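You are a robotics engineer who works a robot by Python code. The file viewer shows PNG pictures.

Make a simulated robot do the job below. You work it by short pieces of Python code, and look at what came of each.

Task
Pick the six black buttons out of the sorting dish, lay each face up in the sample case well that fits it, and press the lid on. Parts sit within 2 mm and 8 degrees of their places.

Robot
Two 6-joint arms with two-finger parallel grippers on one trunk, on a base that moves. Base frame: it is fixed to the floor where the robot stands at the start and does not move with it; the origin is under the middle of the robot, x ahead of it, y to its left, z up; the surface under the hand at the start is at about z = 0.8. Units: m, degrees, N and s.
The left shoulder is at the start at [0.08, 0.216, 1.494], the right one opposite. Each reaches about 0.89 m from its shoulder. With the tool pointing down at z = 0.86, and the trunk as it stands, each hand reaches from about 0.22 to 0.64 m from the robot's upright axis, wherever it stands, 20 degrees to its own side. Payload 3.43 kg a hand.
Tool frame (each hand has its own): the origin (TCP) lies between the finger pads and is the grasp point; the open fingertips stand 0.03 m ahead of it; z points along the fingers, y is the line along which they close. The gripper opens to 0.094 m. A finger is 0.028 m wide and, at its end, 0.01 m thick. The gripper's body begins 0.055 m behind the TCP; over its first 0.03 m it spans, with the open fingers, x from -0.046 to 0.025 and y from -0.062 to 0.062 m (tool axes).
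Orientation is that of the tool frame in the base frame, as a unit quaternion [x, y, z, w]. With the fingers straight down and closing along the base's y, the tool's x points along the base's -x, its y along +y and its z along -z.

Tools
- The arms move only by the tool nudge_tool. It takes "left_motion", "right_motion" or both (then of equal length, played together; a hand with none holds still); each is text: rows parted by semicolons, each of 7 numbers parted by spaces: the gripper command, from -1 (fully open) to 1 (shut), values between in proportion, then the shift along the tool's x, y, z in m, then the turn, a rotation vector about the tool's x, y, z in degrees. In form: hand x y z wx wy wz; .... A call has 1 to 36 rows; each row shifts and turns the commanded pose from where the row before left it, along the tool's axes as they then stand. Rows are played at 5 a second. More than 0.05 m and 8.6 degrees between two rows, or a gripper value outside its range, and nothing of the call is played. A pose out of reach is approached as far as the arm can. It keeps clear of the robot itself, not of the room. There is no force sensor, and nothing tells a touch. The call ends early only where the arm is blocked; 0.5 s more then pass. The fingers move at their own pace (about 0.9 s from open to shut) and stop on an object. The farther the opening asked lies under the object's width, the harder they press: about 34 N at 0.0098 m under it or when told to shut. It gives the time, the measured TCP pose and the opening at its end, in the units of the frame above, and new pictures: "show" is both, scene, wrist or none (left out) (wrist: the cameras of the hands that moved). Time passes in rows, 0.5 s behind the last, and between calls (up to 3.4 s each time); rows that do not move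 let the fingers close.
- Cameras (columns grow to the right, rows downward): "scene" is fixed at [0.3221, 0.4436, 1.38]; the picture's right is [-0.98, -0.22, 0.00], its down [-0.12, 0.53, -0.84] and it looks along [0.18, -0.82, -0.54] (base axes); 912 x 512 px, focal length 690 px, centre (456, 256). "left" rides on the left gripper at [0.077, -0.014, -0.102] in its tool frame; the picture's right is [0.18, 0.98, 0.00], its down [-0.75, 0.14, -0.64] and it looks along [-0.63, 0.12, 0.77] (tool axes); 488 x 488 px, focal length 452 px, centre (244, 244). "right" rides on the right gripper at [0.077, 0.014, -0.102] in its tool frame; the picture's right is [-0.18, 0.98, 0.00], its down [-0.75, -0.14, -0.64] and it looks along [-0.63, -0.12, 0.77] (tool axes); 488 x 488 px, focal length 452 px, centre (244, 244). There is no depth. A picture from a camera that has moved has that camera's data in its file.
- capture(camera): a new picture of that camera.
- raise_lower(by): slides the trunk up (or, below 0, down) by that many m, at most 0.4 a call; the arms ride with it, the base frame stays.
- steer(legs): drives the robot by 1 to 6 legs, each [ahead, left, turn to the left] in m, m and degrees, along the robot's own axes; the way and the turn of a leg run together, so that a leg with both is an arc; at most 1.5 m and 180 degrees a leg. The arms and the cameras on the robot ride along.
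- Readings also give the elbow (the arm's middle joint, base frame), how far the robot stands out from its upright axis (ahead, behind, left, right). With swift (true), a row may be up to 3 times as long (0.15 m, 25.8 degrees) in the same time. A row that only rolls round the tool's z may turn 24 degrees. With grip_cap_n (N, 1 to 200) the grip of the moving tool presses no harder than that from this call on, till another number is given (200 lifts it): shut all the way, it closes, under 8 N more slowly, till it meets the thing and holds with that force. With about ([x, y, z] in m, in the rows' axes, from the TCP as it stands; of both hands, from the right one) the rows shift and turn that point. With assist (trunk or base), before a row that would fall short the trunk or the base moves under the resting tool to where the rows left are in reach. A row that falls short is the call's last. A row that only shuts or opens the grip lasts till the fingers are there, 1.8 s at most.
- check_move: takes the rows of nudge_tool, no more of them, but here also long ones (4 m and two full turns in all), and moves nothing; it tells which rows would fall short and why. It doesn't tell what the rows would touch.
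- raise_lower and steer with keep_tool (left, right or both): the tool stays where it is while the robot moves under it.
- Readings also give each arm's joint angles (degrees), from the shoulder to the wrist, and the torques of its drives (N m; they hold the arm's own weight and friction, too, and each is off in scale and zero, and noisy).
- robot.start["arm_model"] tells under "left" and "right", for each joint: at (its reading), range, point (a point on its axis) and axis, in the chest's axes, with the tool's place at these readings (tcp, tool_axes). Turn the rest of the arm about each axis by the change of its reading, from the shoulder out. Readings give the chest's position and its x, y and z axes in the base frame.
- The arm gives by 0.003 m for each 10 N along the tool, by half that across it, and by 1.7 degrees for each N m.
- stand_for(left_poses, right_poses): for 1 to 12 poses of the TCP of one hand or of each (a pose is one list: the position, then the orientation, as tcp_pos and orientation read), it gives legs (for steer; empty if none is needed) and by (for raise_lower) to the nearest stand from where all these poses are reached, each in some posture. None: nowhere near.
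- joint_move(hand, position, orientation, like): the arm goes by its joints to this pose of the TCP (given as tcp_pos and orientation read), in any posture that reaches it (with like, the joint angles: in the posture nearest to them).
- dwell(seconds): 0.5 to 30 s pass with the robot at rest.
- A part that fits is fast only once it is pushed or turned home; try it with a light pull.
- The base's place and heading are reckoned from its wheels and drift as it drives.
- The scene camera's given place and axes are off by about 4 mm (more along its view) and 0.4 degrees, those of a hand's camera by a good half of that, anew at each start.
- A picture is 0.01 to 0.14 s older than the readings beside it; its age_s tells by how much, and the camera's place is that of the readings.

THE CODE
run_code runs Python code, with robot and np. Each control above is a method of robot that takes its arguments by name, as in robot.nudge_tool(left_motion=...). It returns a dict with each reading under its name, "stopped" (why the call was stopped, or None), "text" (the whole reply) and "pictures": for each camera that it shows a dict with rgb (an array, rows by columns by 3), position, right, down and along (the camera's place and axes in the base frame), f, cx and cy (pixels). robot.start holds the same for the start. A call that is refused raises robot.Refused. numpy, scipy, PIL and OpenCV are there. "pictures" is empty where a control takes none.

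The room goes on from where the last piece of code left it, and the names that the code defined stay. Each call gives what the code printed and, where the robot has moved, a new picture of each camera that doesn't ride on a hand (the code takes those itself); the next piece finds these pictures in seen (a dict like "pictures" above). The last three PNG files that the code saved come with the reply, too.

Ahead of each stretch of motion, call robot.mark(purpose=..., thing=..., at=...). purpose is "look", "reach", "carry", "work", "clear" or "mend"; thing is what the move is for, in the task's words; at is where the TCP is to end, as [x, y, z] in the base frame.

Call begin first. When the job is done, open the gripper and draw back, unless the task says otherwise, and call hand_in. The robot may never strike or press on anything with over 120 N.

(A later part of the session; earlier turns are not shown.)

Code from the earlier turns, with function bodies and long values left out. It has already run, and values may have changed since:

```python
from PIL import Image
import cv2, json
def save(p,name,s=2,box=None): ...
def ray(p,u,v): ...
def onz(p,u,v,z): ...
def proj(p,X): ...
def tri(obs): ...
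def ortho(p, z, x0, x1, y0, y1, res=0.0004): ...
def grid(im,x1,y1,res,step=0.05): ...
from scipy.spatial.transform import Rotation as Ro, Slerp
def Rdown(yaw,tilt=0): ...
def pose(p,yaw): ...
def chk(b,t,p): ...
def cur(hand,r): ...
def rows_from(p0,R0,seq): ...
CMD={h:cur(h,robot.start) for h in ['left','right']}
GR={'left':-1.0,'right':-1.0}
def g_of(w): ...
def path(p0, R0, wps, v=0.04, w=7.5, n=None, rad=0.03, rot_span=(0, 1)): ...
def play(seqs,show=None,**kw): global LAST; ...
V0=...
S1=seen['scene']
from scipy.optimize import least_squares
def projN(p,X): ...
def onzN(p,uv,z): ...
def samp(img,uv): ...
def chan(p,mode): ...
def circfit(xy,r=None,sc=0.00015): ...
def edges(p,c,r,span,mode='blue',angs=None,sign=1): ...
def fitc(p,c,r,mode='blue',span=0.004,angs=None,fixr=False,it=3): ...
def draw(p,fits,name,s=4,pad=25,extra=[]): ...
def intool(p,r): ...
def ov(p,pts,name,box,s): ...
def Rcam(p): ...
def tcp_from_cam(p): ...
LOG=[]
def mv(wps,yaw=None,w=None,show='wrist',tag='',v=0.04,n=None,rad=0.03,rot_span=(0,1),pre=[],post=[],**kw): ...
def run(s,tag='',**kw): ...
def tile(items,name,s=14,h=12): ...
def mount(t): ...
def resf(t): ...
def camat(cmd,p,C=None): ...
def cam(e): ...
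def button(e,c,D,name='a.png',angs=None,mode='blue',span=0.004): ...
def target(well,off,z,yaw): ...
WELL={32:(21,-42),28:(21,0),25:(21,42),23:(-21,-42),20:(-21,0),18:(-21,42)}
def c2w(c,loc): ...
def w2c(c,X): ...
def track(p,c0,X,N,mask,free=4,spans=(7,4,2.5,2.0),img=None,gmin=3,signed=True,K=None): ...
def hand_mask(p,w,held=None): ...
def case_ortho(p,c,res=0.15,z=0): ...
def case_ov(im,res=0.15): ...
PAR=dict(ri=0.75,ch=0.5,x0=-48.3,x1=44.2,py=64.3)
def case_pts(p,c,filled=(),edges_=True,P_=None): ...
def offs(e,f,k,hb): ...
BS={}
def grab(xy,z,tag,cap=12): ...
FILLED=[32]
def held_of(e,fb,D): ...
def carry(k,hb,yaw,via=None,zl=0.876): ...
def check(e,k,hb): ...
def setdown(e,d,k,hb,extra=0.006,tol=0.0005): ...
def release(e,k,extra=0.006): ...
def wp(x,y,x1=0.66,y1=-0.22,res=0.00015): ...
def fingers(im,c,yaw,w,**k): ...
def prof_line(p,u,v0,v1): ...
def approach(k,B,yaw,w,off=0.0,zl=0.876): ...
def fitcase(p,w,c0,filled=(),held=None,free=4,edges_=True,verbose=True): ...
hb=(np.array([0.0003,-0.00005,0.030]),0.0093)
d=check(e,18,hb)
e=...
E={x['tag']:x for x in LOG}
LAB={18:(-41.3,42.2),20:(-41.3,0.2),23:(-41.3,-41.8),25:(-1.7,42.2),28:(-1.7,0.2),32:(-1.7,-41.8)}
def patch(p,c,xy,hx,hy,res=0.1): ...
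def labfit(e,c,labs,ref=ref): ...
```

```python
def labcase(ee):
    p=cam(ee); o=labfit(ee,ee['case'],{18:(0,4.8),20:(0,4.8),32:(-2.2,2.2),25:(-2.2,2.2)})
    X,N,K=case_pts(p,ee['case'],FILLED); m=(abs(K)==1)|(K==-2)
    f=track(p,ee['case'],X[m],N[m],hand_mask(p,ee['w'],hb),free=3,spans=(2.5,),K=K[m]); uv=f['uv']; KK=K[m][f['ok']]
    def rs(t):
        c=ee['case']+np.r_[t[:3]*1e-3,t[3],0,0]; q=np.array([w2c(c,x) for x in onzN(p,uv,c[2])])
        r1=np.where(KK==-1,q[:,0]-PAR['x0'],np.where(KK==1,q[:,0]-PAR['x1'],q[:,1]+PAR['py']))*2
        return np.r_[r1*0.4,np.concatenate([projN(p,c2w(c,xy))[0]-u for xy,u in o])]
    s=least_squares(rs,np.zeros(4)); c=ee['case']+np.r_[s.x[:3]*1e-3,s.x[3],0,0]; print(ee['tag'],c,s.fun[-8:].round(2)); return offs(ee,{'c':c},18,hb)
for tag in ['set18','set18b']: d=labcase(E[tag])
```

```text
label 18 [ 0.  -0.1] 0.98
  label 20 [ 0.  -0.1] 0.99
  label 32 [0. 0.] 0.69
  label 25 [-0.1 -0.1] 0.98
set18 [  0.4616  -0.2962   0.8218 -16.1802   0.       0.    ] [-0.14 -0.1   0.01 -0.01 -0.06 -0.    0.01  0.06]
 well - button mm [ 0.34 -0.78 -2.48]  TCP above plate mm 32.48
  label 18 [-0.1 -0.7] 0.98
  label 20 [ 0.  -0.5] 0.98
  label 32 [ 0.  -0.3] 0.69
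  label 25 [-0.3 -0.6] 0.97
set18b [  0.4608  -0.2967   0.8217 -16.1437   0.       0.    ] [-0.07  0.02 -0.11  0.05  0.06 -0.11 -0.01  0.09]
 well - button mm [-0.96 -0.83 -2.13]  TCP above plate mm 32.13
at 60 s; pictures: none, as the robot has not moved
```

```python
robot.mark(purpose='carry',thing='black button (18 mm)',at=[0.4528,-0.2505,0.8538])
e=mv([CMD['right'][0]+[-0.00065,-0.0007,0]],tag='set18c',n=2)
e['case']=np.array([0.4611,-0.2964,0.8218,-16.16,0,0]); d=labcase(e); ov(e['p'],[],'a.png',(170,100,310,230),7)
if np.hypot(*d[:2])<0.00065:
    e=release(e,18,0.006); ov(e['p'],[],'a.png',(170,100,310,230),7); save(e['p'],'r.png',2)
```

```text
right n 2 stopped None pos [ 0.4535 -0.25    0.8544] err mm [0.6165 0.4502 0.548 ] rot err [ 0.1  -0.13 -0.01] w 0.0172 t 61.0
 cam tcp [ 0.4539 -0.2489  0.854 ] vs cmd mm [0.986  1.5932 0.1259] [-0.07  0.05  0.06] tq [0.62, 2.71, 0.2, 7.6, 0.07, 0.05, -0.07]
  label 18 [0.  0.3] 0.98
  label 20 [0.  0.1] 0.99
  label 32 [0.1 0. ] 0.69
  label 25 [0.  0.2] 0.93
set18c [  0.461   -0.2961   0.8221 -16.1622   0.       0.    ] [-0.27 -0.06  0.02 -0.12 -0.02 -0.09  0.07  0.13]
 well - button mm [-0.05  0.5  -1.74]  TCP above plate mm 31.74
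right n 2 stopped None pos [ 0.4537 -0.25    0.8542] err mm [0.8165 0.4502 0.348 ] rot err [ 0.1  -0.13 -0.01] w 0.0241 t 62.0
 cam tcp [ 0.4541 -0.2489  0.8538] vs cmd mm [ 1.1885  1.5855 -0.0697] [-0.07  0.05  0.06] tq [0.39, 3.03, 0.13, 7.25, 0.06, 0.01, -0.04]
at 62 s; pictures: scene, s.png, a.png, r.png
```

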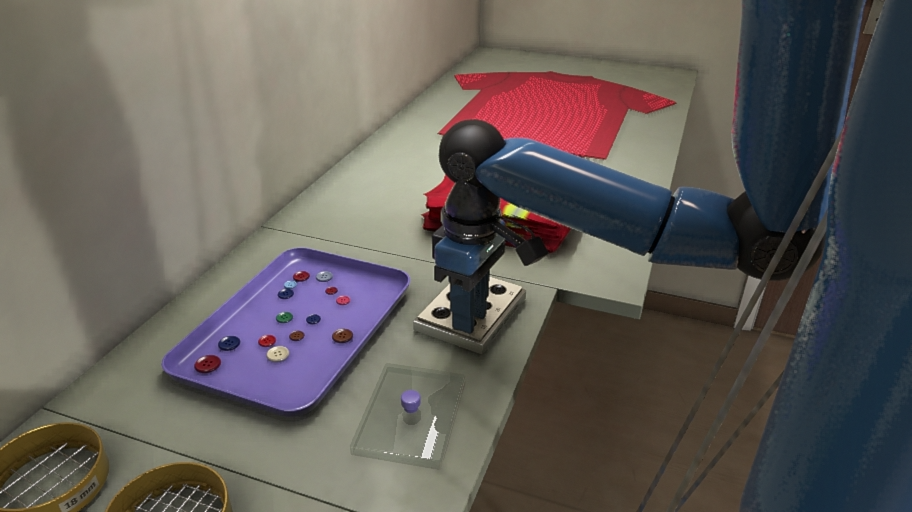

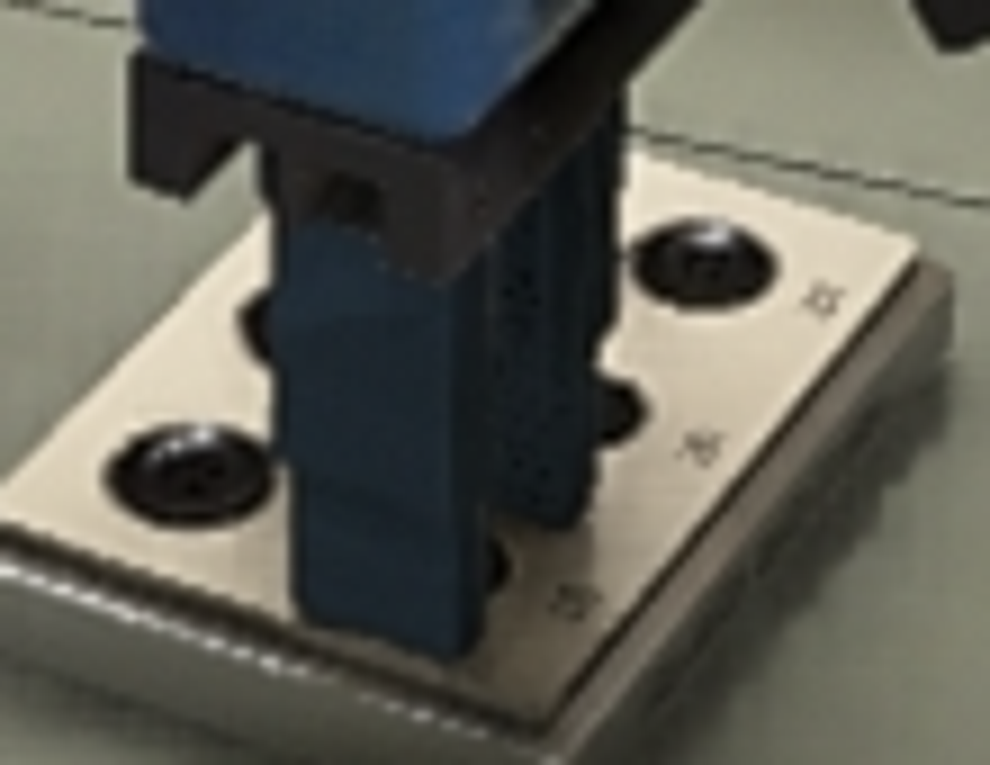

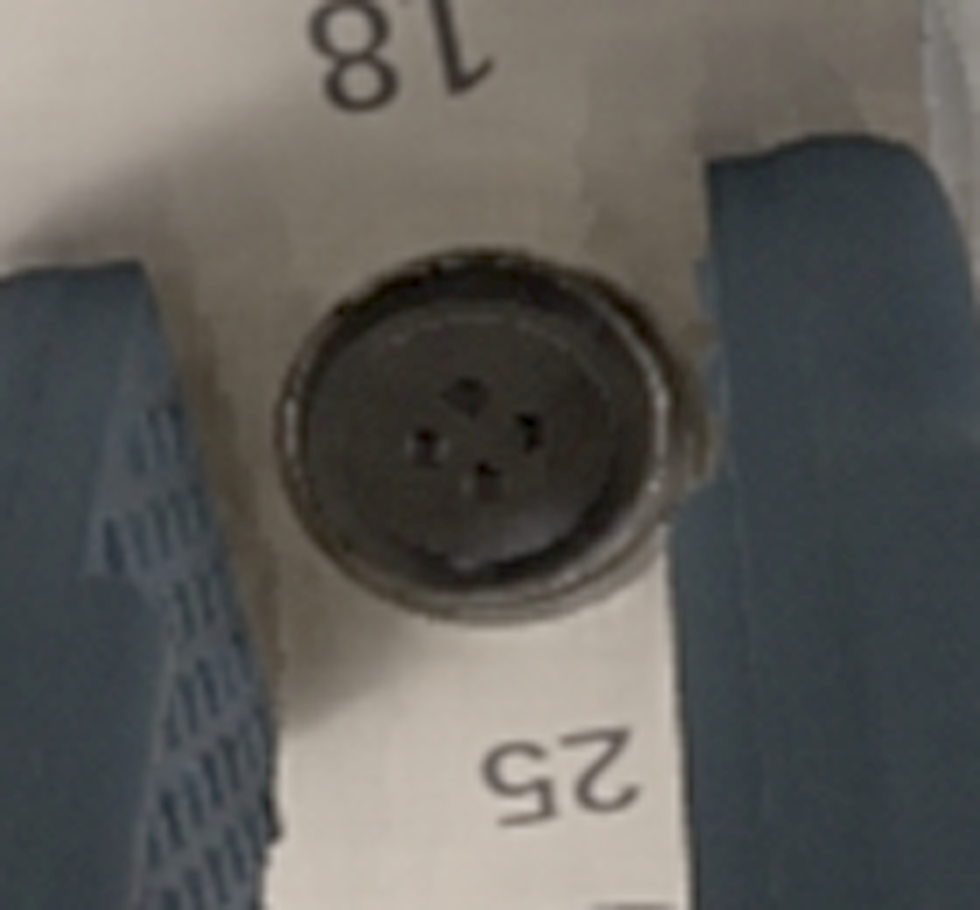

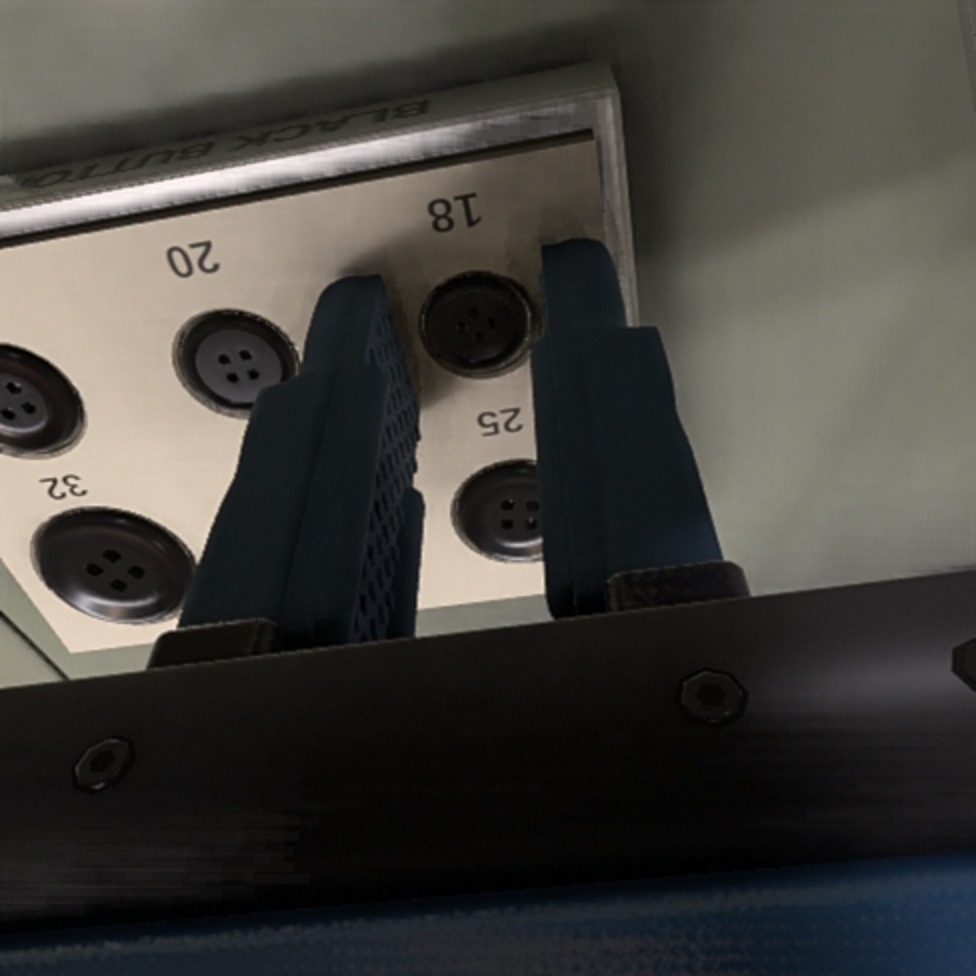

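```python
CASE=np.array([0.4610,-0.2960,0.8215,-16.16,0,0])
pts=[];uvs=[]
for k,X in {32:[0.6505,-0.0936,0.804],28:[0.6232,-0.3189,0.804],25:[0.7488,-0.2145,0.8038],23:[0.5789,-0.3040,0.8036],20:[0.5905,-0.2405,0.8035]}.items():
    pts.append(X); uvs.append(proj(S1,BS[k]-[-0.0075,0.003,0]))
for k in WELL:
    X=c2w(CASE,WELL[k])[0]; f=fitc(S1,X+[0.006,-0.002,0],k/2000+0.001,mode='gray',span=0.004); pts.append(X); uvs.append(proj(S1,f['c']))
def scam(t,p=S1):
    Q=Ro.from_rotvec(t[3:],degrees=True); return dict(p,position=S1['position']+t[:3]*1e-3,right=Q.apply(S1['right']),down=Q.apply(S1['down']),along=Q.apply(S1['along']))
s=least_squares(lambda t:np.r_[((projN(scam(t),np.array(pts))-np.array(uvs))/0.4).ravel(),t[:3]/5,t[3:]/0.4],np.zeros(6)); TS=s.x; print(TS,(s.fun[:22]*0.4).round(1))
sc=scam(TS,e['s'])
save(sc,'s.png',9,(340,355,475,475))
ov(V0['right'],[],'a.png',(220,0,410,120),6)
for uv in [(387,364),(465,375),(441,468),(351,453),(411,398)]: print(uv,onz(sc,*uv,0.80),onz(sc,*uv,0.812))
```

```text
[-1.7106 -2.6343 -2.7853 -0.0536  0.463   0.2022] [ 0.1  0.3 -0.3  0.4  0.2 -0.5 -0.   0.4 -0.   0.1  0.2 -0.1  0.1 -0.2
 -0.  -0.2  0.   0.  -0.1 -0.1 -0.1 -0.1]
(387, 364) [ 0.5407 -0.1723  0.8   ] [ 0.5361 -0.1595  0.812 ]
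(465, 375) [ 0.4423 -0.1749  0.8   ] [ 0.4398 -0.1621  0.812 ]
(441, 468) [ 0.4373 -0.0308  0.8   ] [ 0.4349 -0.0209  0.812 ]
(351, 453) [ 0.5357 -0.0286  0.8   ] [ 0.5312 -0.0188  0.812 ]
(411, 398) [ 0.4957 -0.1222  0.8   ] [ 0.492  -0.1105  0.812 ]
at 62 s; pictures: s.png, a.png
```

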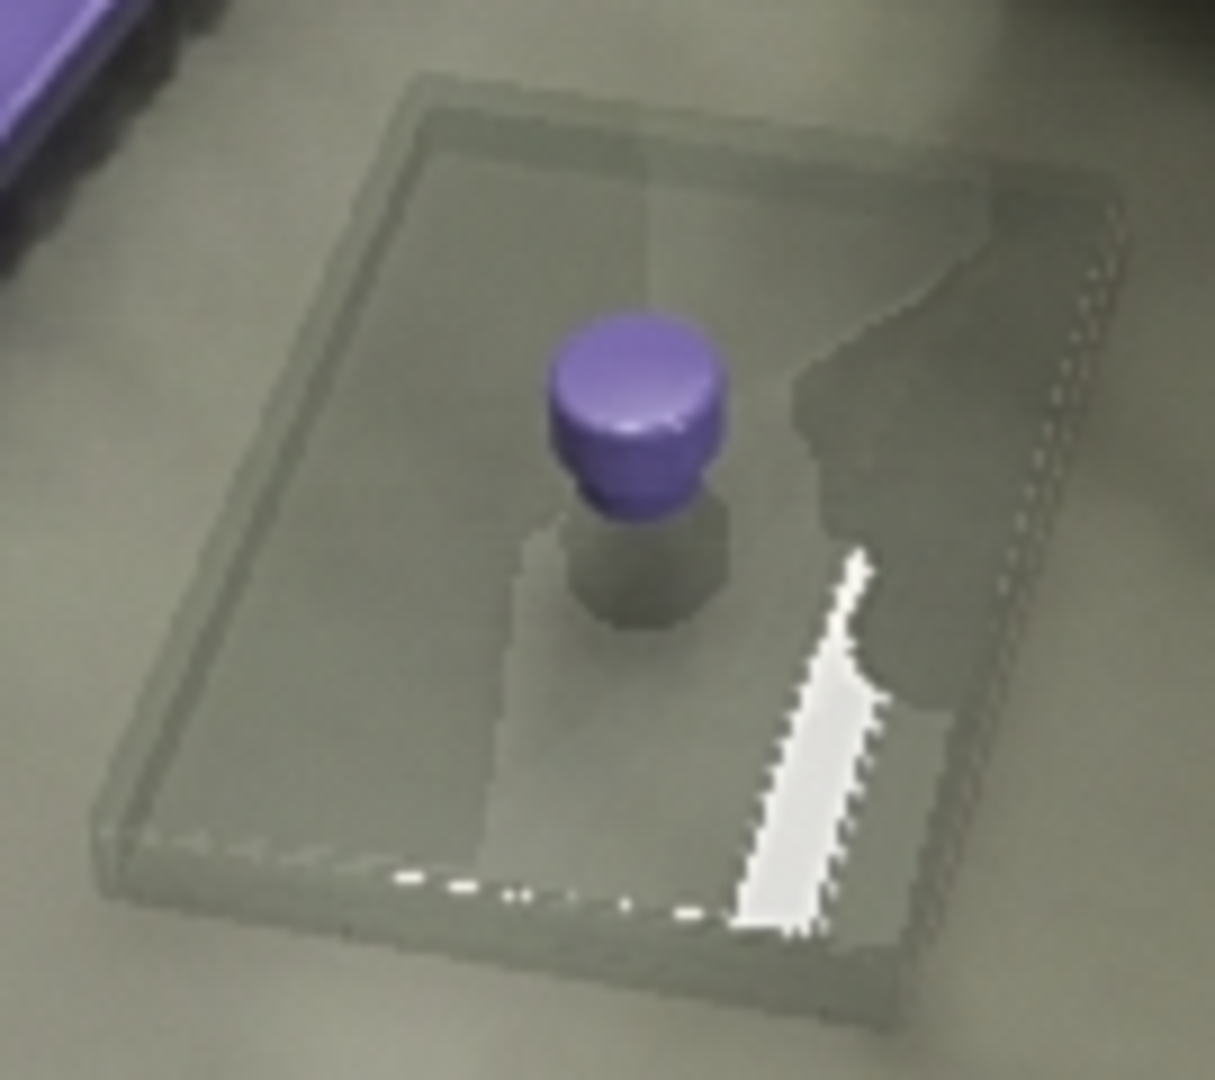

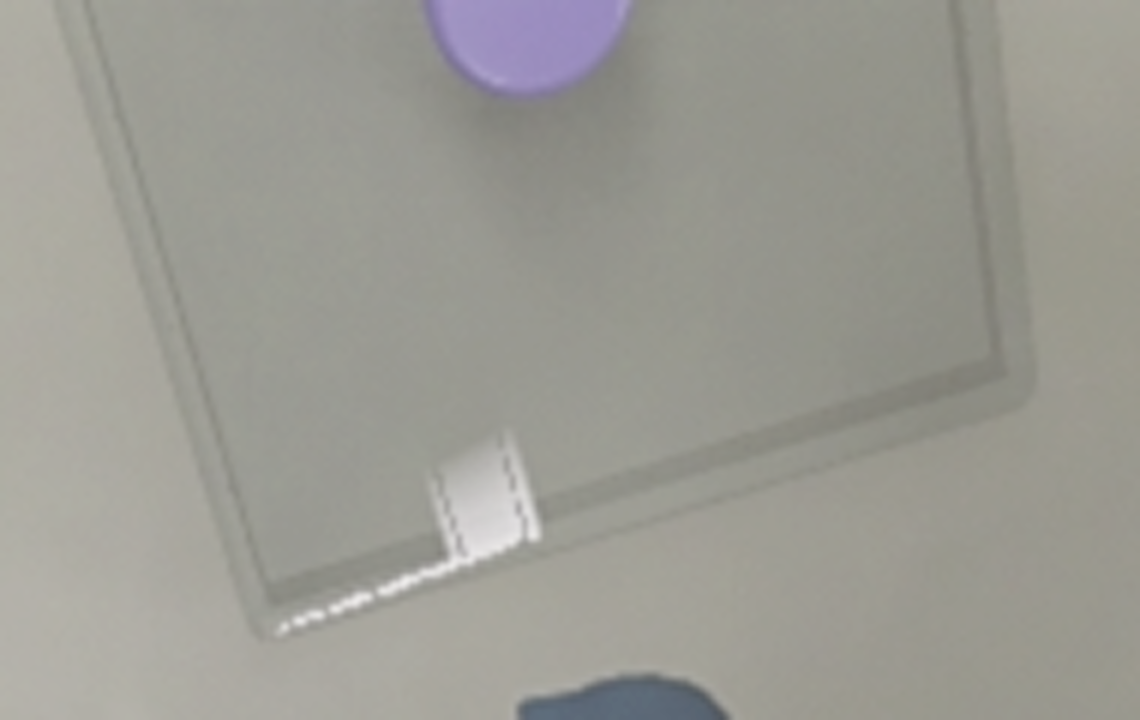

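```python
for z in (0.826,0.83,0.834): print(z,onz(sc,410.8,396.3,z))
robot.mark(purpose='reach',thing='lid',at=[0.487,-0.095,0.845])
t,Q=CMD['right']
s=path(t,Q,[[t[0],t[1],0.882],([0.472,-0.098,0.880],Rdown(1.4))],v=0.033,rad=0.025,rot_span=(0.15,1))
s=[(p,q,GR['right'] if i<2 else g_of(0.034)) for i,(p,q) in enumerate(s)]
e=run(s,'prelid'); save(e['p'],'r.png',2.4); save(e['s'],'s.png',9,(405,260,535,360))
```

```text
0.826 [ 0.4887 -0.0994  0.826 ]
0.83 [ 0.4875 -0.0954  0.83  ]
0.834 [ 0.4863 -0.0915  0.834 ]
right n 7 stopped None pos [ 0.4734 -0.0968  0.8802] err mm [1.4 1.2 0.2] rot err [-0.34 -0.   -0.25] w 0.0337 t 63.8
 cam tcp [ 0.4747 -0.0959  0.8805] vs cmd mm [2.6938 2.1276 0.5451] [-0.31 -0.06 -0.16] tq [0.89, 5.11, 0.23, 6.82, 0.12, -0.07, -0.06]
at 64 s; pictures: scene, r.png, s.png
```

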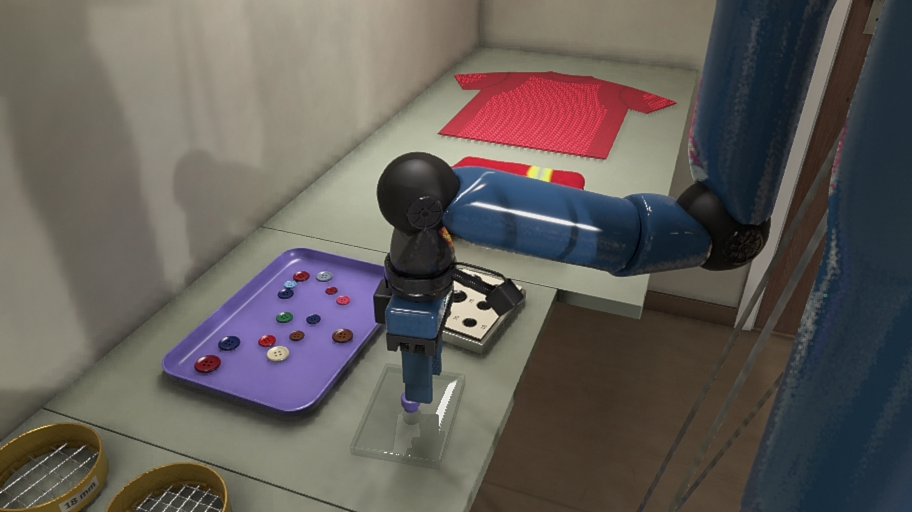

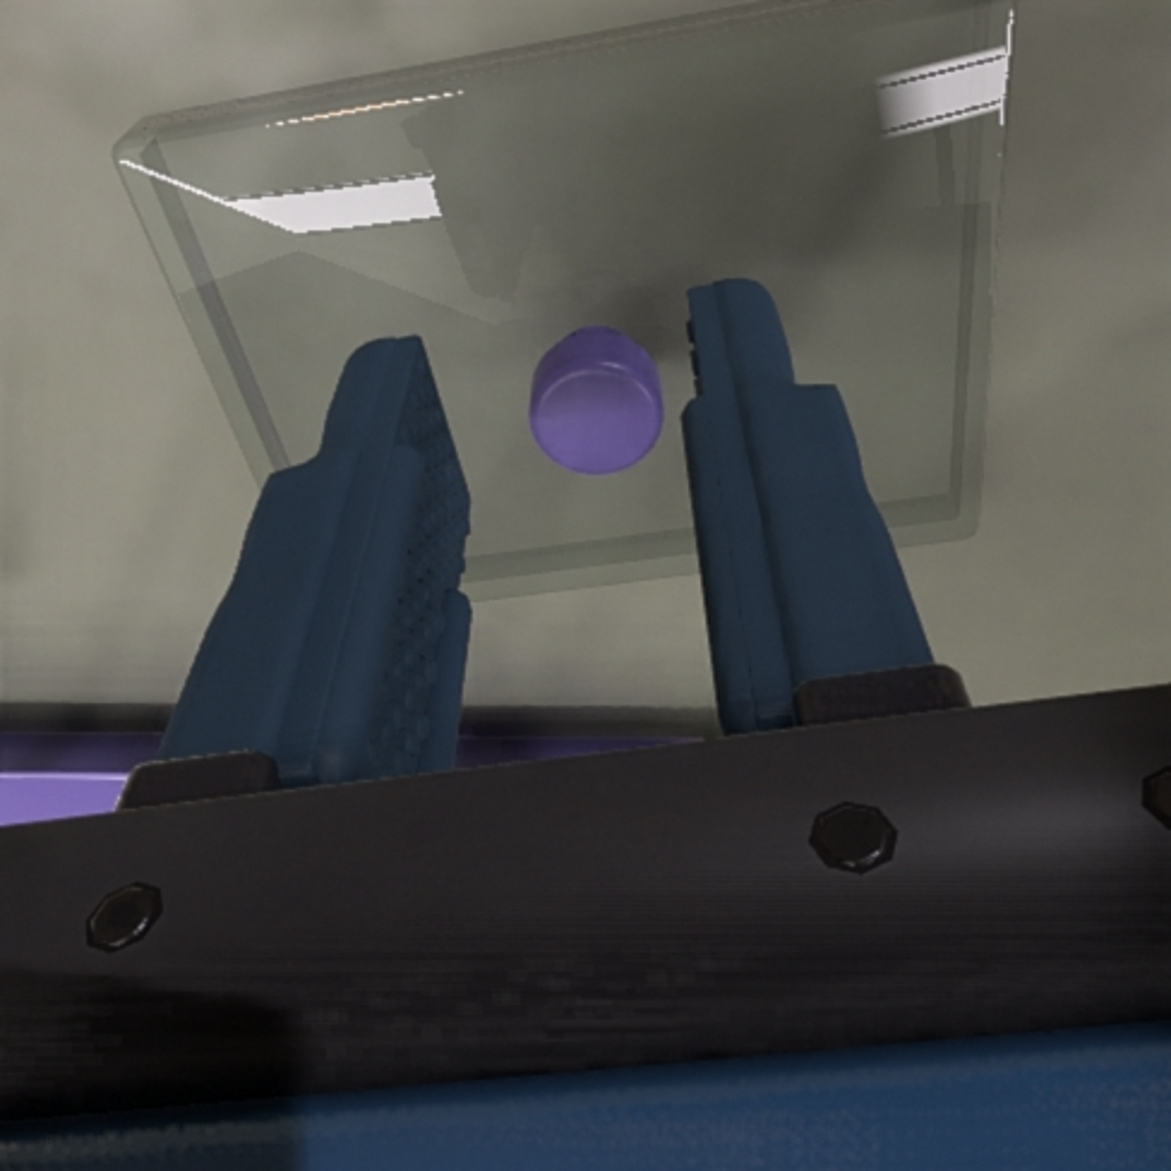

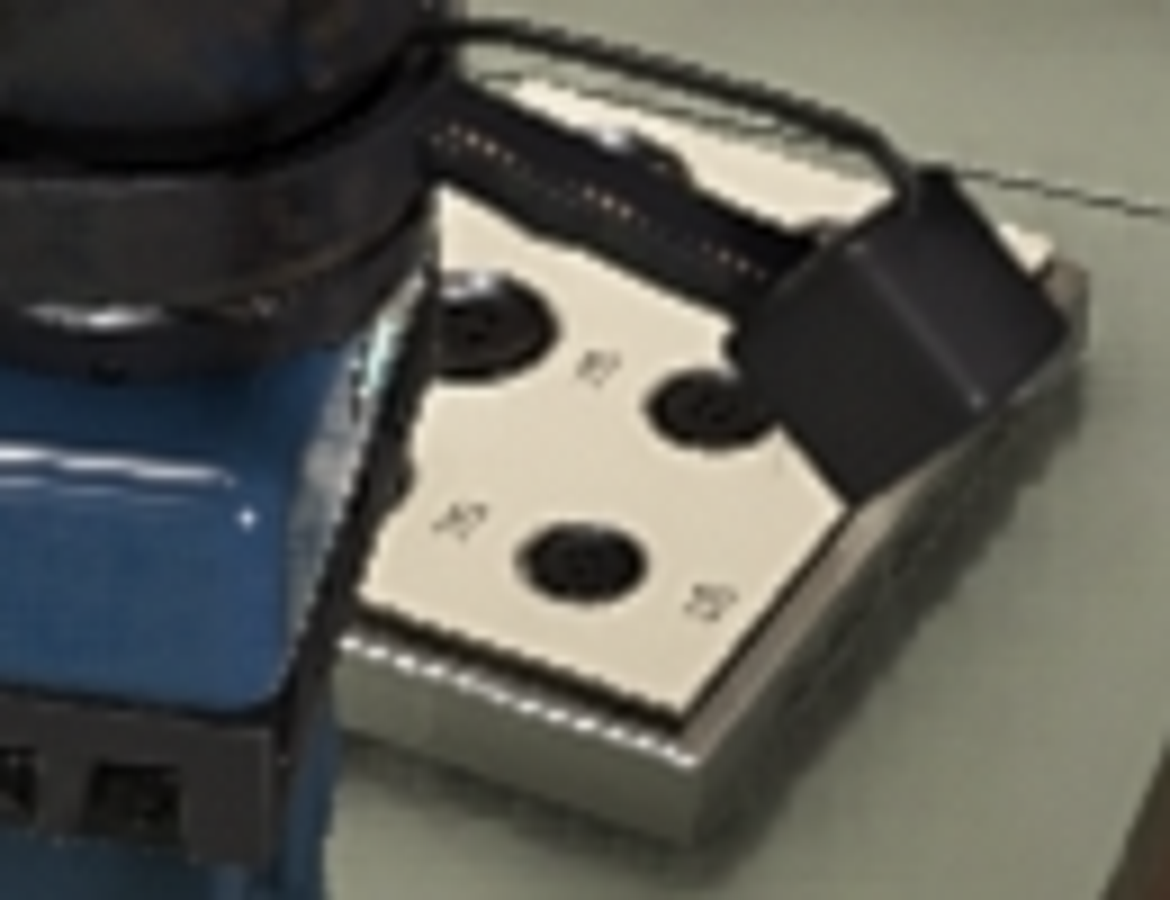

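```python
def avg(camera,n=6):
    ps=[robot.capture(camera=camera)['pictures'][camera] for i in range(n)]
    return dict(ps[0],rgb=np.mean([q['rgb'].astype(float) for q in ps],0))
pa=avg('right'); print(np.abs(pa['rgb']-e['p']['rgb']).mean()); e['p']=pa
def enh(p,box,s,name,gain=7,pts=[]):
    g=np.log(p['rgb'].astype(float).mean(-1)+10); m=cv2.medianBlur(np.clip(g*40,0,255).astype(np.uint8),21).astype(np.float32)/40; m=cv2.GaussianBlur(m,(0,0),2)
    h=np.clip(128+gain*128*(g-m),0,255).astype(np.uint8)[box[1]:box[3],box[0]:box[2]]
    im=cv2.cvtColor(cv2.resize(h,None,fx=s,fy=s,interpolation=cv2.INTER_CUBIC),cv2.COLOR_GRAY2RGB)
    for u in pts: cv2.circle(im,tuple(((np.array(u)-box[:2])*s).astype(int)),1,(255,0,0),-1)
    Image.fromarray(im).save(name)
enh(pa,(35,0,235,260),5,'a.png'); enh(pa,(270,0,440,260),5,'r.png')
p=cam(e); f=fitc(p,onz(p,596/2.4,420/2.4,0.829),0.01,mode='br',angs=np.r_[-100:100:4]) if False else None
```

```text
6.7463677438860525
at 64 s; pictures: a.png, r.png
```

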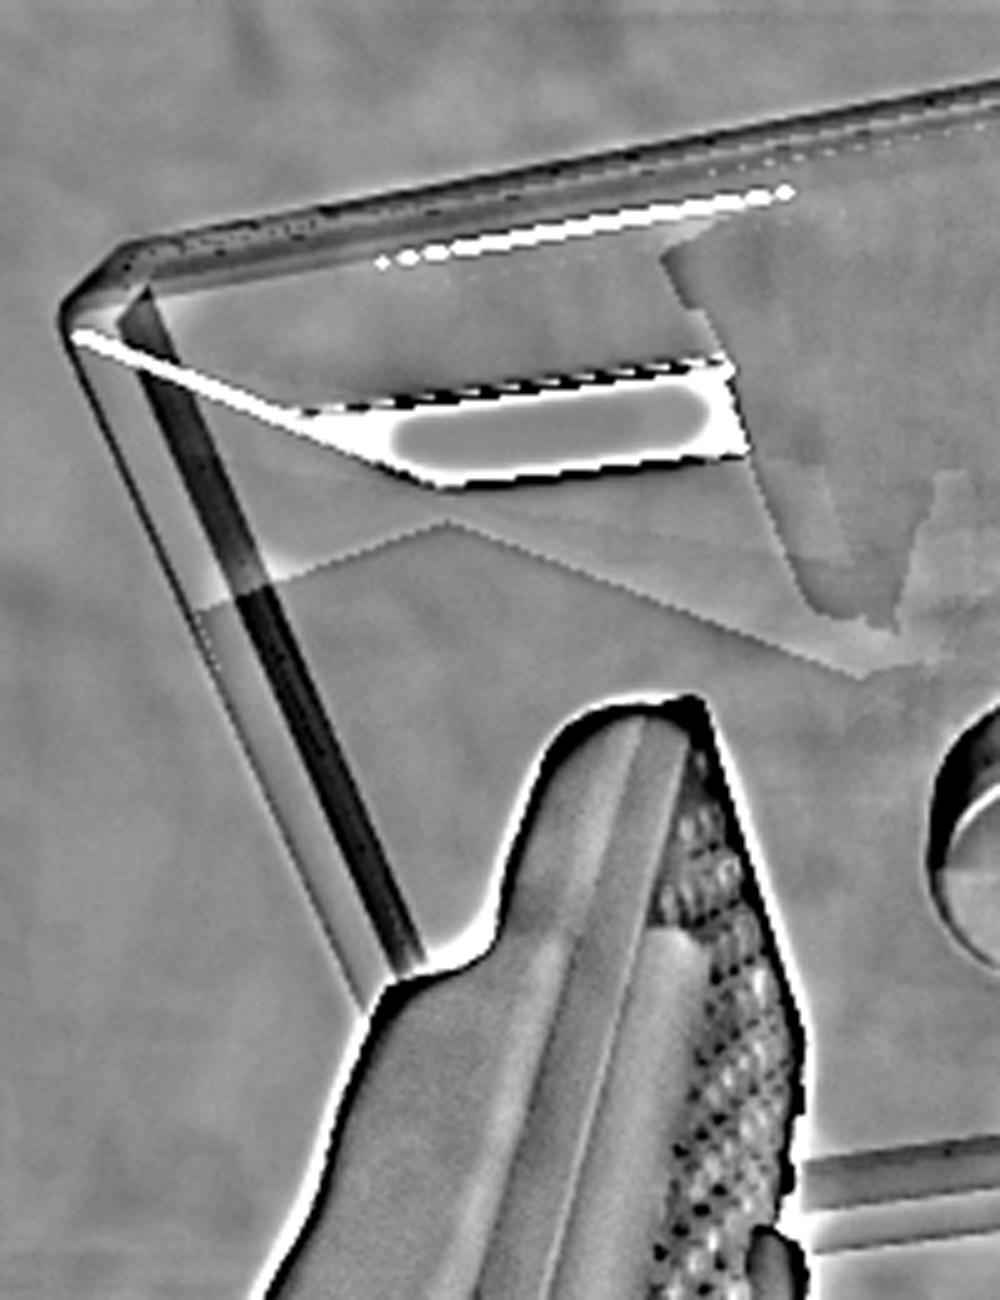

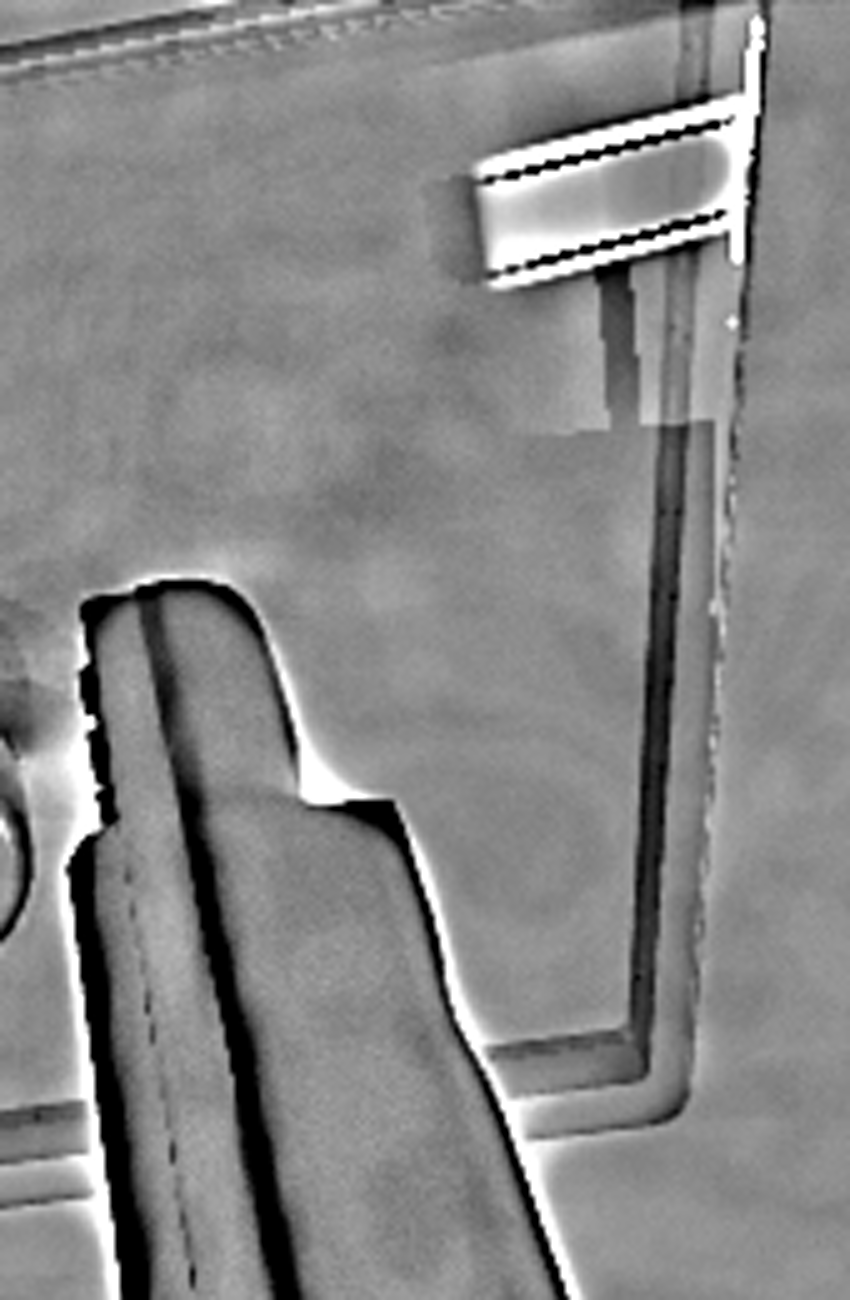

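```python
p=cam(e)
A_=lambda u,v:(35+u/5,v/5); B_=lambda u,v:(270+u/5,v/5)
# (pixel, side, level) side: +-1 = x, +-2 = y ; level 0 = inner bottom, 1 = inner top, 2 = outer top
ob=[(A_(148,288),-2,0),(A_(148,288),-1,0),(A_(272,588),-2,0),(A_(425,958),-2,0),(A_(118,322),-2,1),(A_(118,322),-1,1),(A_(237,600),-2,1),(A_(395,975),-2,1),
    (B_(628,1028),2,0),(B_(628,1028),1,0),(B_(659,430),2,0),(B_(682,10),2,0),(B_(650,1077),2,1),(B_(650,1077),1,1),(B_(688,430),2,1),(B_(712,10),2,1),
    (A_(810,1162),1,0),(A_(810,1211),1,1),(B_(80,1101),1,0),(B_(80,1155),1,1),(B_(500,1047),1,0),
    (A_(820,1254),1,2),(B_(540,1139),1,2),(A_(70,360),-2,2),(A_(362,1012),-2,2),(B_(700,1000),2,2),(B_(745,400),2,2)]
def rs(t):
    c=np.array([t[0]*1e-3,t[1]*1e-3,0.80,t[2]]); o=[]
    for uv,sd,lv in ob:
        z=[0,t[5],t[5]+t[7]][lv]; q=w2c(c,onz(p,*uv,0.80+z*1e-3)); ex=t[6] if lv==2 else 0
        o.append(q[0]-sd*(t[3]+ex) if abs(sd)==1 else q[1]-sd/2*(t[4]+ex))
    return np.array(o)
s=least_squares(rs,[487,-95,1.4,46,64,9,2.5,2]); print(s.x,s.fun.round(2)); LIDP=s.x
uvk,g=edges(p,onz(p,596/2.4,420/2.4,0.829),0.010,0.003,mode='br',angs=np.r_[-95:96:4],sign=-1)
for z in (0.826,0.828,0.83,0.832):
    c,r_,res=circfit(onzN(p,uvk,z)[:,:2]); print(z,c,r_*2000)
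enh(pa,(200,120,300,215),9,'a.png',gain=3,pts=uvk)
```

```text
[487.5669 -96.7913   0.724   46.4564  64.5953   7.9677   3.114    3.0921] [-0.1   0.   -0.13 -0.17  0.14 -0.    0.17 -0.01 -0.09 -0.15 -0.01  0.12
 -0.01 -0.1  -0.01 -0.06  0.01  0.01 -0.18  0.3   0.08 -0.    0.03 -0.04
  0.14  0.02  0.05]
0.826 [ 0.4893 -0.0972] 21.873109364058614
0.828 [ 0.4881 -0.097 ] 21.590665556838
0.83 [ 0.4869 -0.0969] 21.30820898336769
0.832 [ 0.4857 -0.0967] 21.025739681563795
at 64 s; pictures: a.png
```

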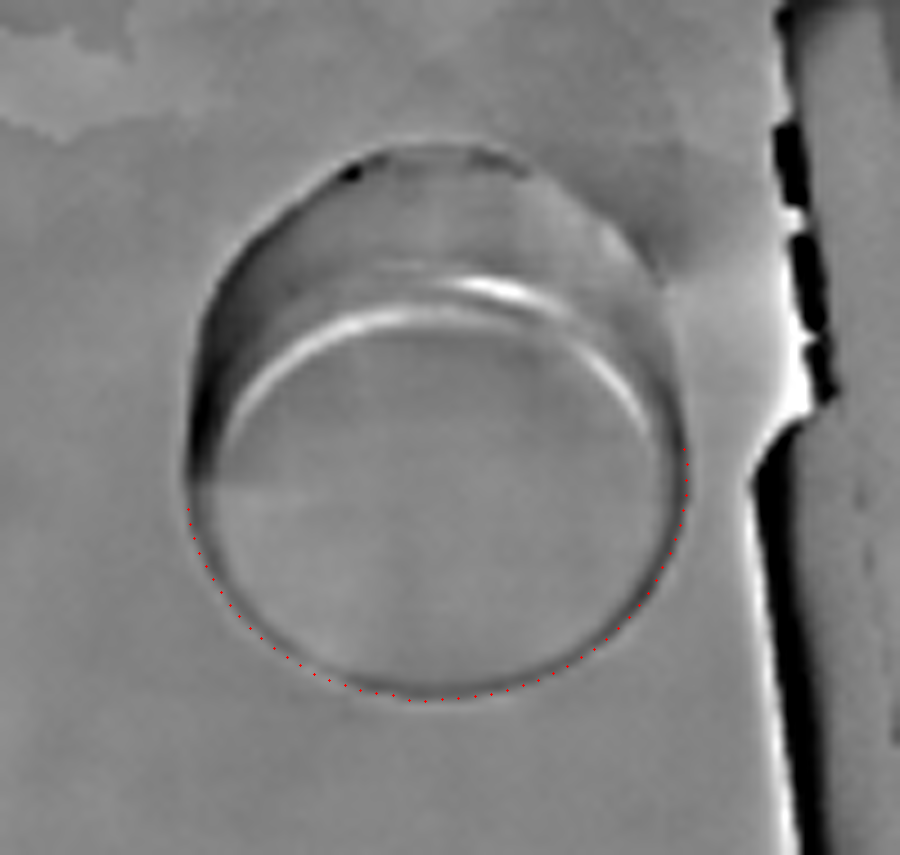

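```python
robot.mark(purpose='reach',thing='lid',at=[0.4876,-0.0968,0.8437])
T=np.array([0.4876,-0.0968,0.8437]); Q=Rdown(0.7)
s=[(p_,q,GR['right']) for p_,q in path(*CMD['right'],[T+[0,0,0.022],(T,Q)],v=0.012,rad=0.012)]
s+=[(T,Q,GR['right']),(T,Q,1.0)]
e=run(s,'griplid',grip_cap_n=32)
e['p']=avg('right'); save(e['p'],'r.png',2); enh(e['p'],(0,0,488,330),3,'a.png'); save(e['s'],'s.png',8,(340,345,475,475))
```

```text
right n 8 stopped None pos [ 0.4887 -0.0958  0.8433] err mm [ 1.1  1.  -0.4] rot err [-0.34 -0.   -0.01] w 0.0204 t 65.9
 cam tcp [ 0.4893 -0.0963  0.8425] vs cmd mm [ 1.7239  0.5191 -1.2162] [-0.22 -0.02  0.05] tq [0.49, 5.54, -0.1, 7.47, -0.02, 0.02, -0.03]
at 66 s; pictures: scene, r.png, a.png, s.png
```

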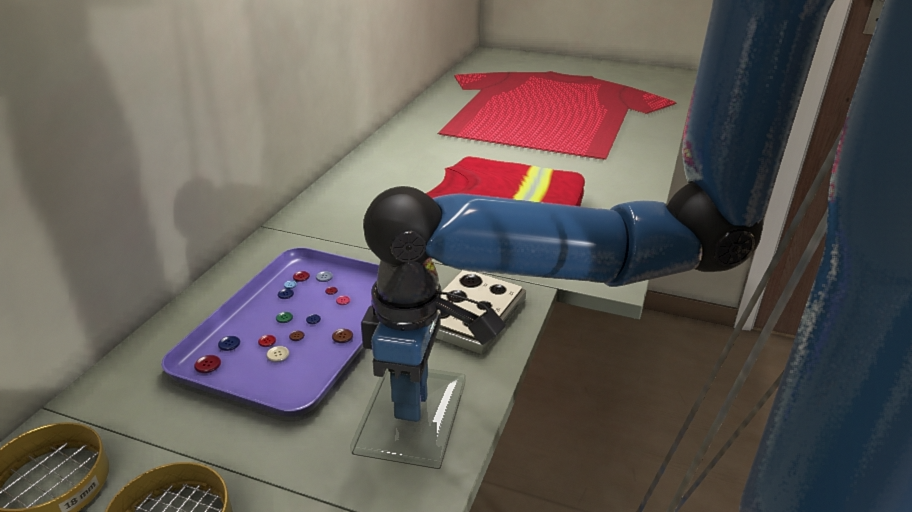

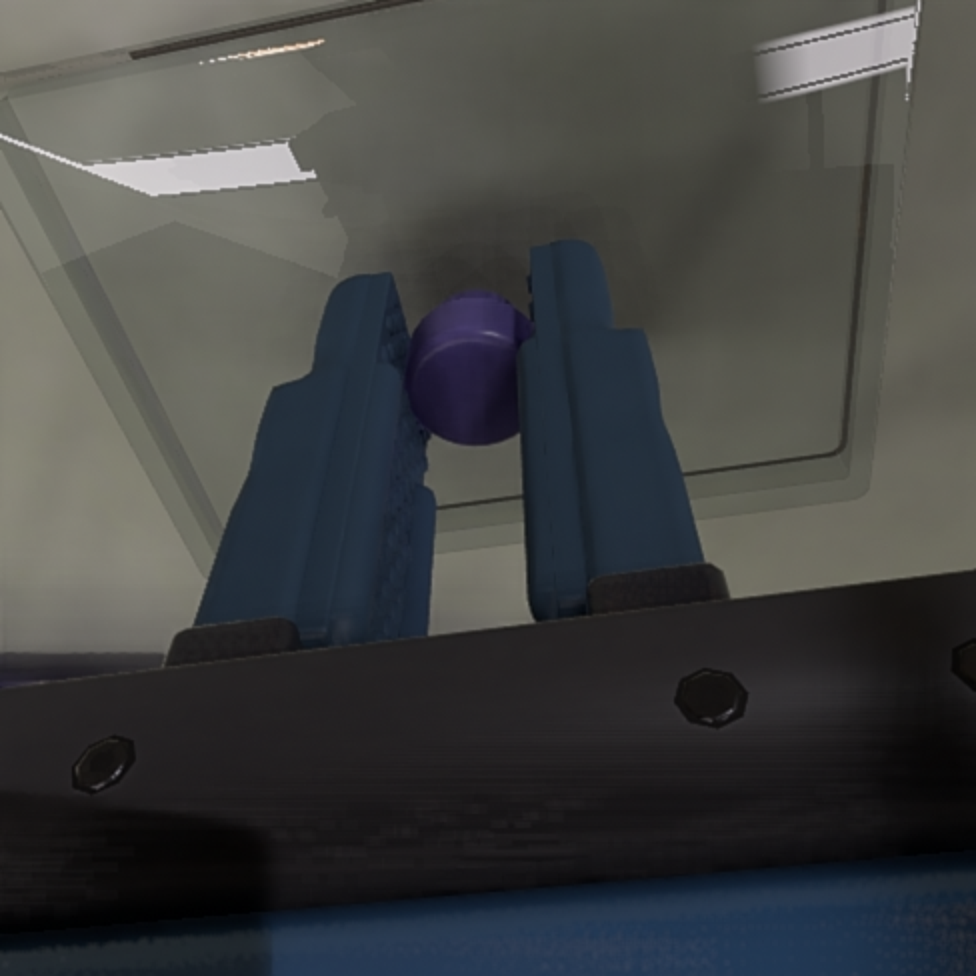

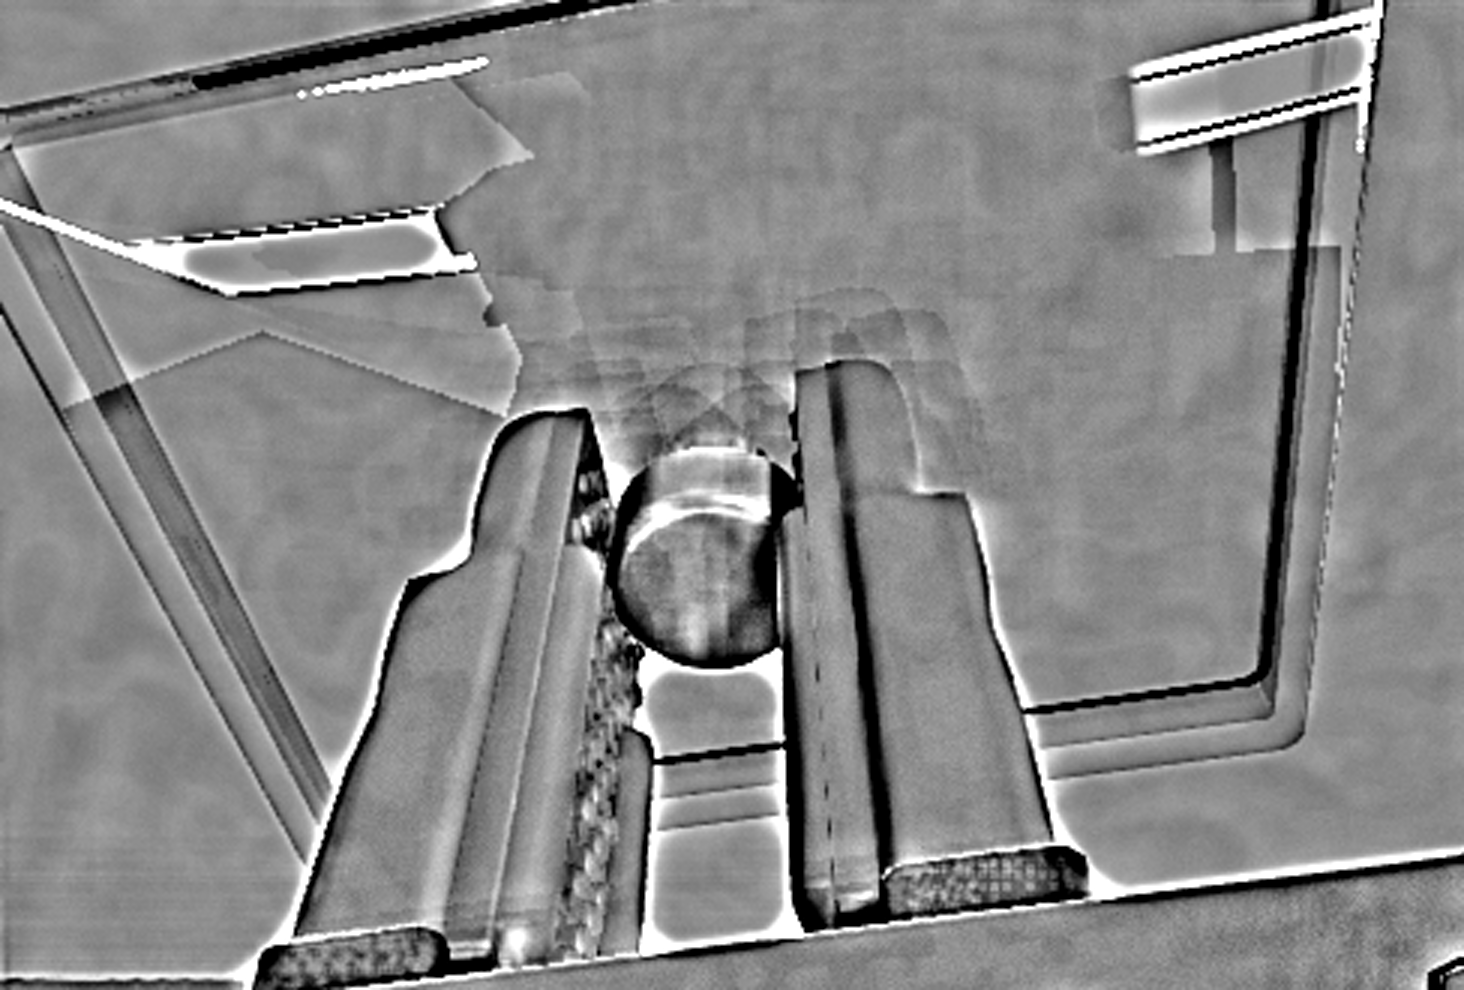

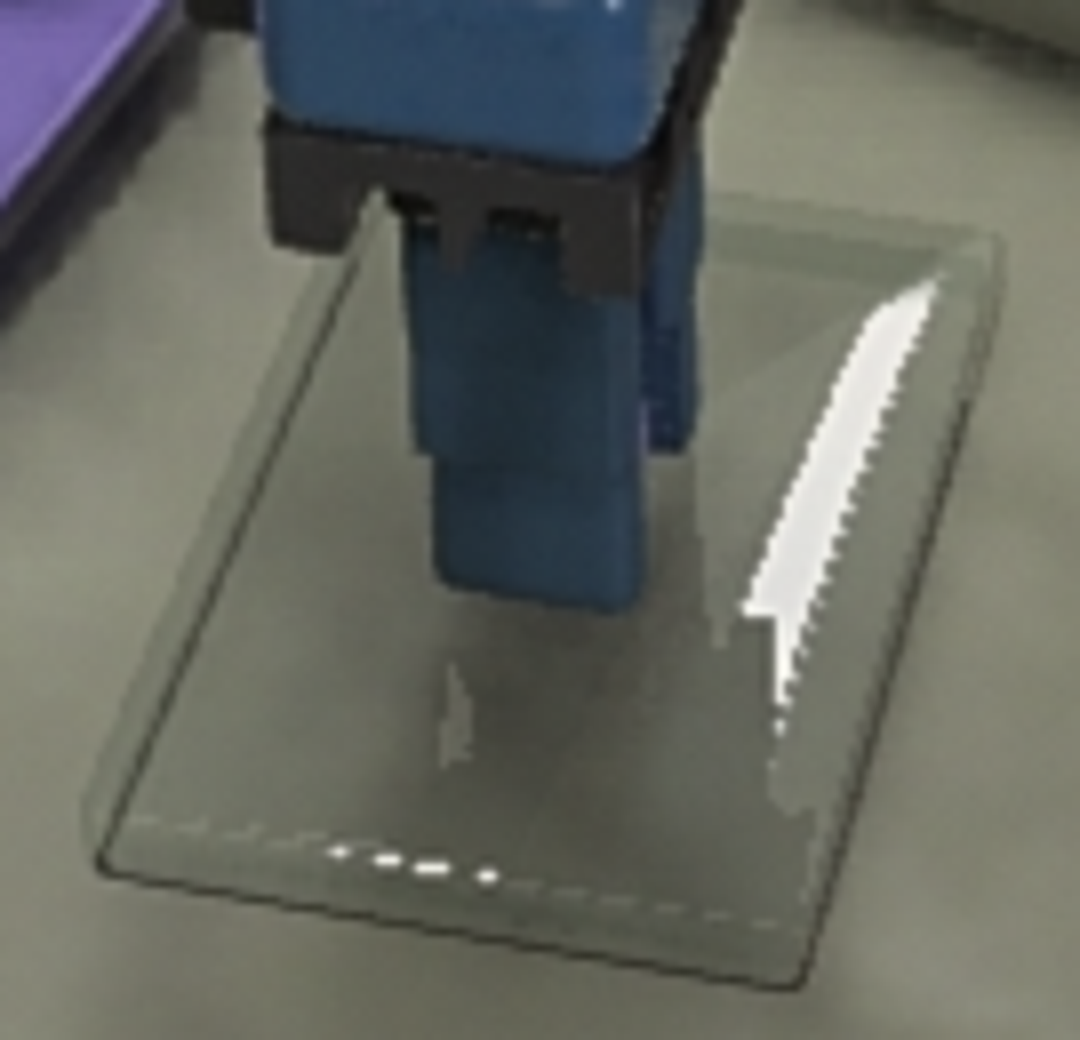

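```python
LA,LB,LH,LW,LT=46.45,64.6,7.97,3.1,3.1
def lid_pts(levels=(0,1,2)):
    X=[];N=[];K=[]
    # N points to the brighter side
    for lv in levels:
        z=[0,LH,LH+LT][lv]; ex=LW if lv==2 else 0; sg=[-1,1,1][lv]
        for y in np.arange(-58,59,2.): X.append([LA+ex,y,z]); N.append([sg,0,0]); K.append(10+lv)
        for sy in (-1,1):
            for x in np.arange(-42,43,2.): X.append([x,sy*(LB+ex),z]); N.append([0,sy*sg,0]); K.append((20 if sy>0 else 30)+lv)
    return np.array(X,float),np.array(N,float),np.array(K)
def glare(p): return cv2.dilate((p['rgb'].min(-1)>165).astype(np.uint8),np.ones((5,5),np.uint8))
def fitlid(e,c0,free=6,spans=(3.5,2.5,1.8),levels=(0,1,2),drop=()):
    p=cam(e); X,N,K=lid_pts(levels); m=~np.isin(K,drop); X,N,K=X[m],N[m],K[m]; mk=hand_mask(p,e['w'],([0,0,0.015],0.012))
    f=track(p,c0,X,N,mk,free=free,spans=spans,img=60*np.log(chan(p,'gray')+10),gmin=0.5); f['K']=K[f['ok']]
    print(' lid',f['c'],'mad %.2f'%f['mad'],f['sd'].round(2),{int(k):(int((f['K']==k).sum()),round(float(np.median(f['res'][f['K']==k])),2)) for k in np.unique(f['K'])}); return f
el=[x for x in LOG if x['tag']=='prelid'][0]
f0=fitlid(el,[0.48757,-0.09679,0.80,0.724],free=4); f0=fitlid(el,f0['c'])
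c0=[0.4876,-0.0968,0.80,0.72]
X,N,K=lid_pts(); enh(e['p'],(0,0,488,330),3,'r.png',pts=projN(cam(e),c2w(np.array(c0),X)))
f1=fitlid(e,c0,free=4,levels=(1,2),spans=(5,3,2)); f1=fitlid(e,f1['c'],drop=(10,20))
enh(e['p'],(0,0,488,330),3,'a.png',pts=projN(cam(e),c2w(f1['c'],X)))
```

```text
lid [ 0.4878 -0.0969  0.8     0.681   0.      0.    ] mad 0.12 [0.05 0.01 0.04 0.04] {10: (19, -0.68), 11: (26, -0.22), 12: (25, -0.12), 20: (39, 0.0), 21: (41, -0.2), 22: (43, 0.2), 30: (24, -0.11), 31: (26, -0.09), 32: (28, 0.01)}
 lid [ 0.4879 -0.0969  0.7999  0.7162  0.0748  0.2739] mad 0.11 [0.1  0.04 0.05 0.04 0.11 0.12] {10: (18, -0.7), 11: (26, -0.21), 12: (25, -0.1), 20: (39, -0.01), 21: (41, -0.18), 22: (42, 0.22), 30: (24, -0.05), 31: (26, -0.08), 32: (28, 0.01)}
 lid [ 0.4891 -0.0975  0.7992  0.6764  0.      0.    ] mad 0.13 [0.05 0.02 0.03 0.04] {11: (18, -0.14), 12: (18, 0.08), 21: (39, 0.09), 22: (21, -1.09), 31: (40, -0.05), 32: (37, 0.09)}
 lid [ 0.4882 -0.0977  0.7995  1.2146  0.7612 -0.83  ] mad 0.27 [0.11 0.04 0.06 0.05 0.11 0.1 ] {11: (18, -0.18), 12: (18, 0.19), 21: (37, 0.54), 22: (30, -0.4), 30: (40, -0.28), 31: (39, -0.19), 32: (36, -0.09)}
at 66 s; pictures: r.png, a.png
```

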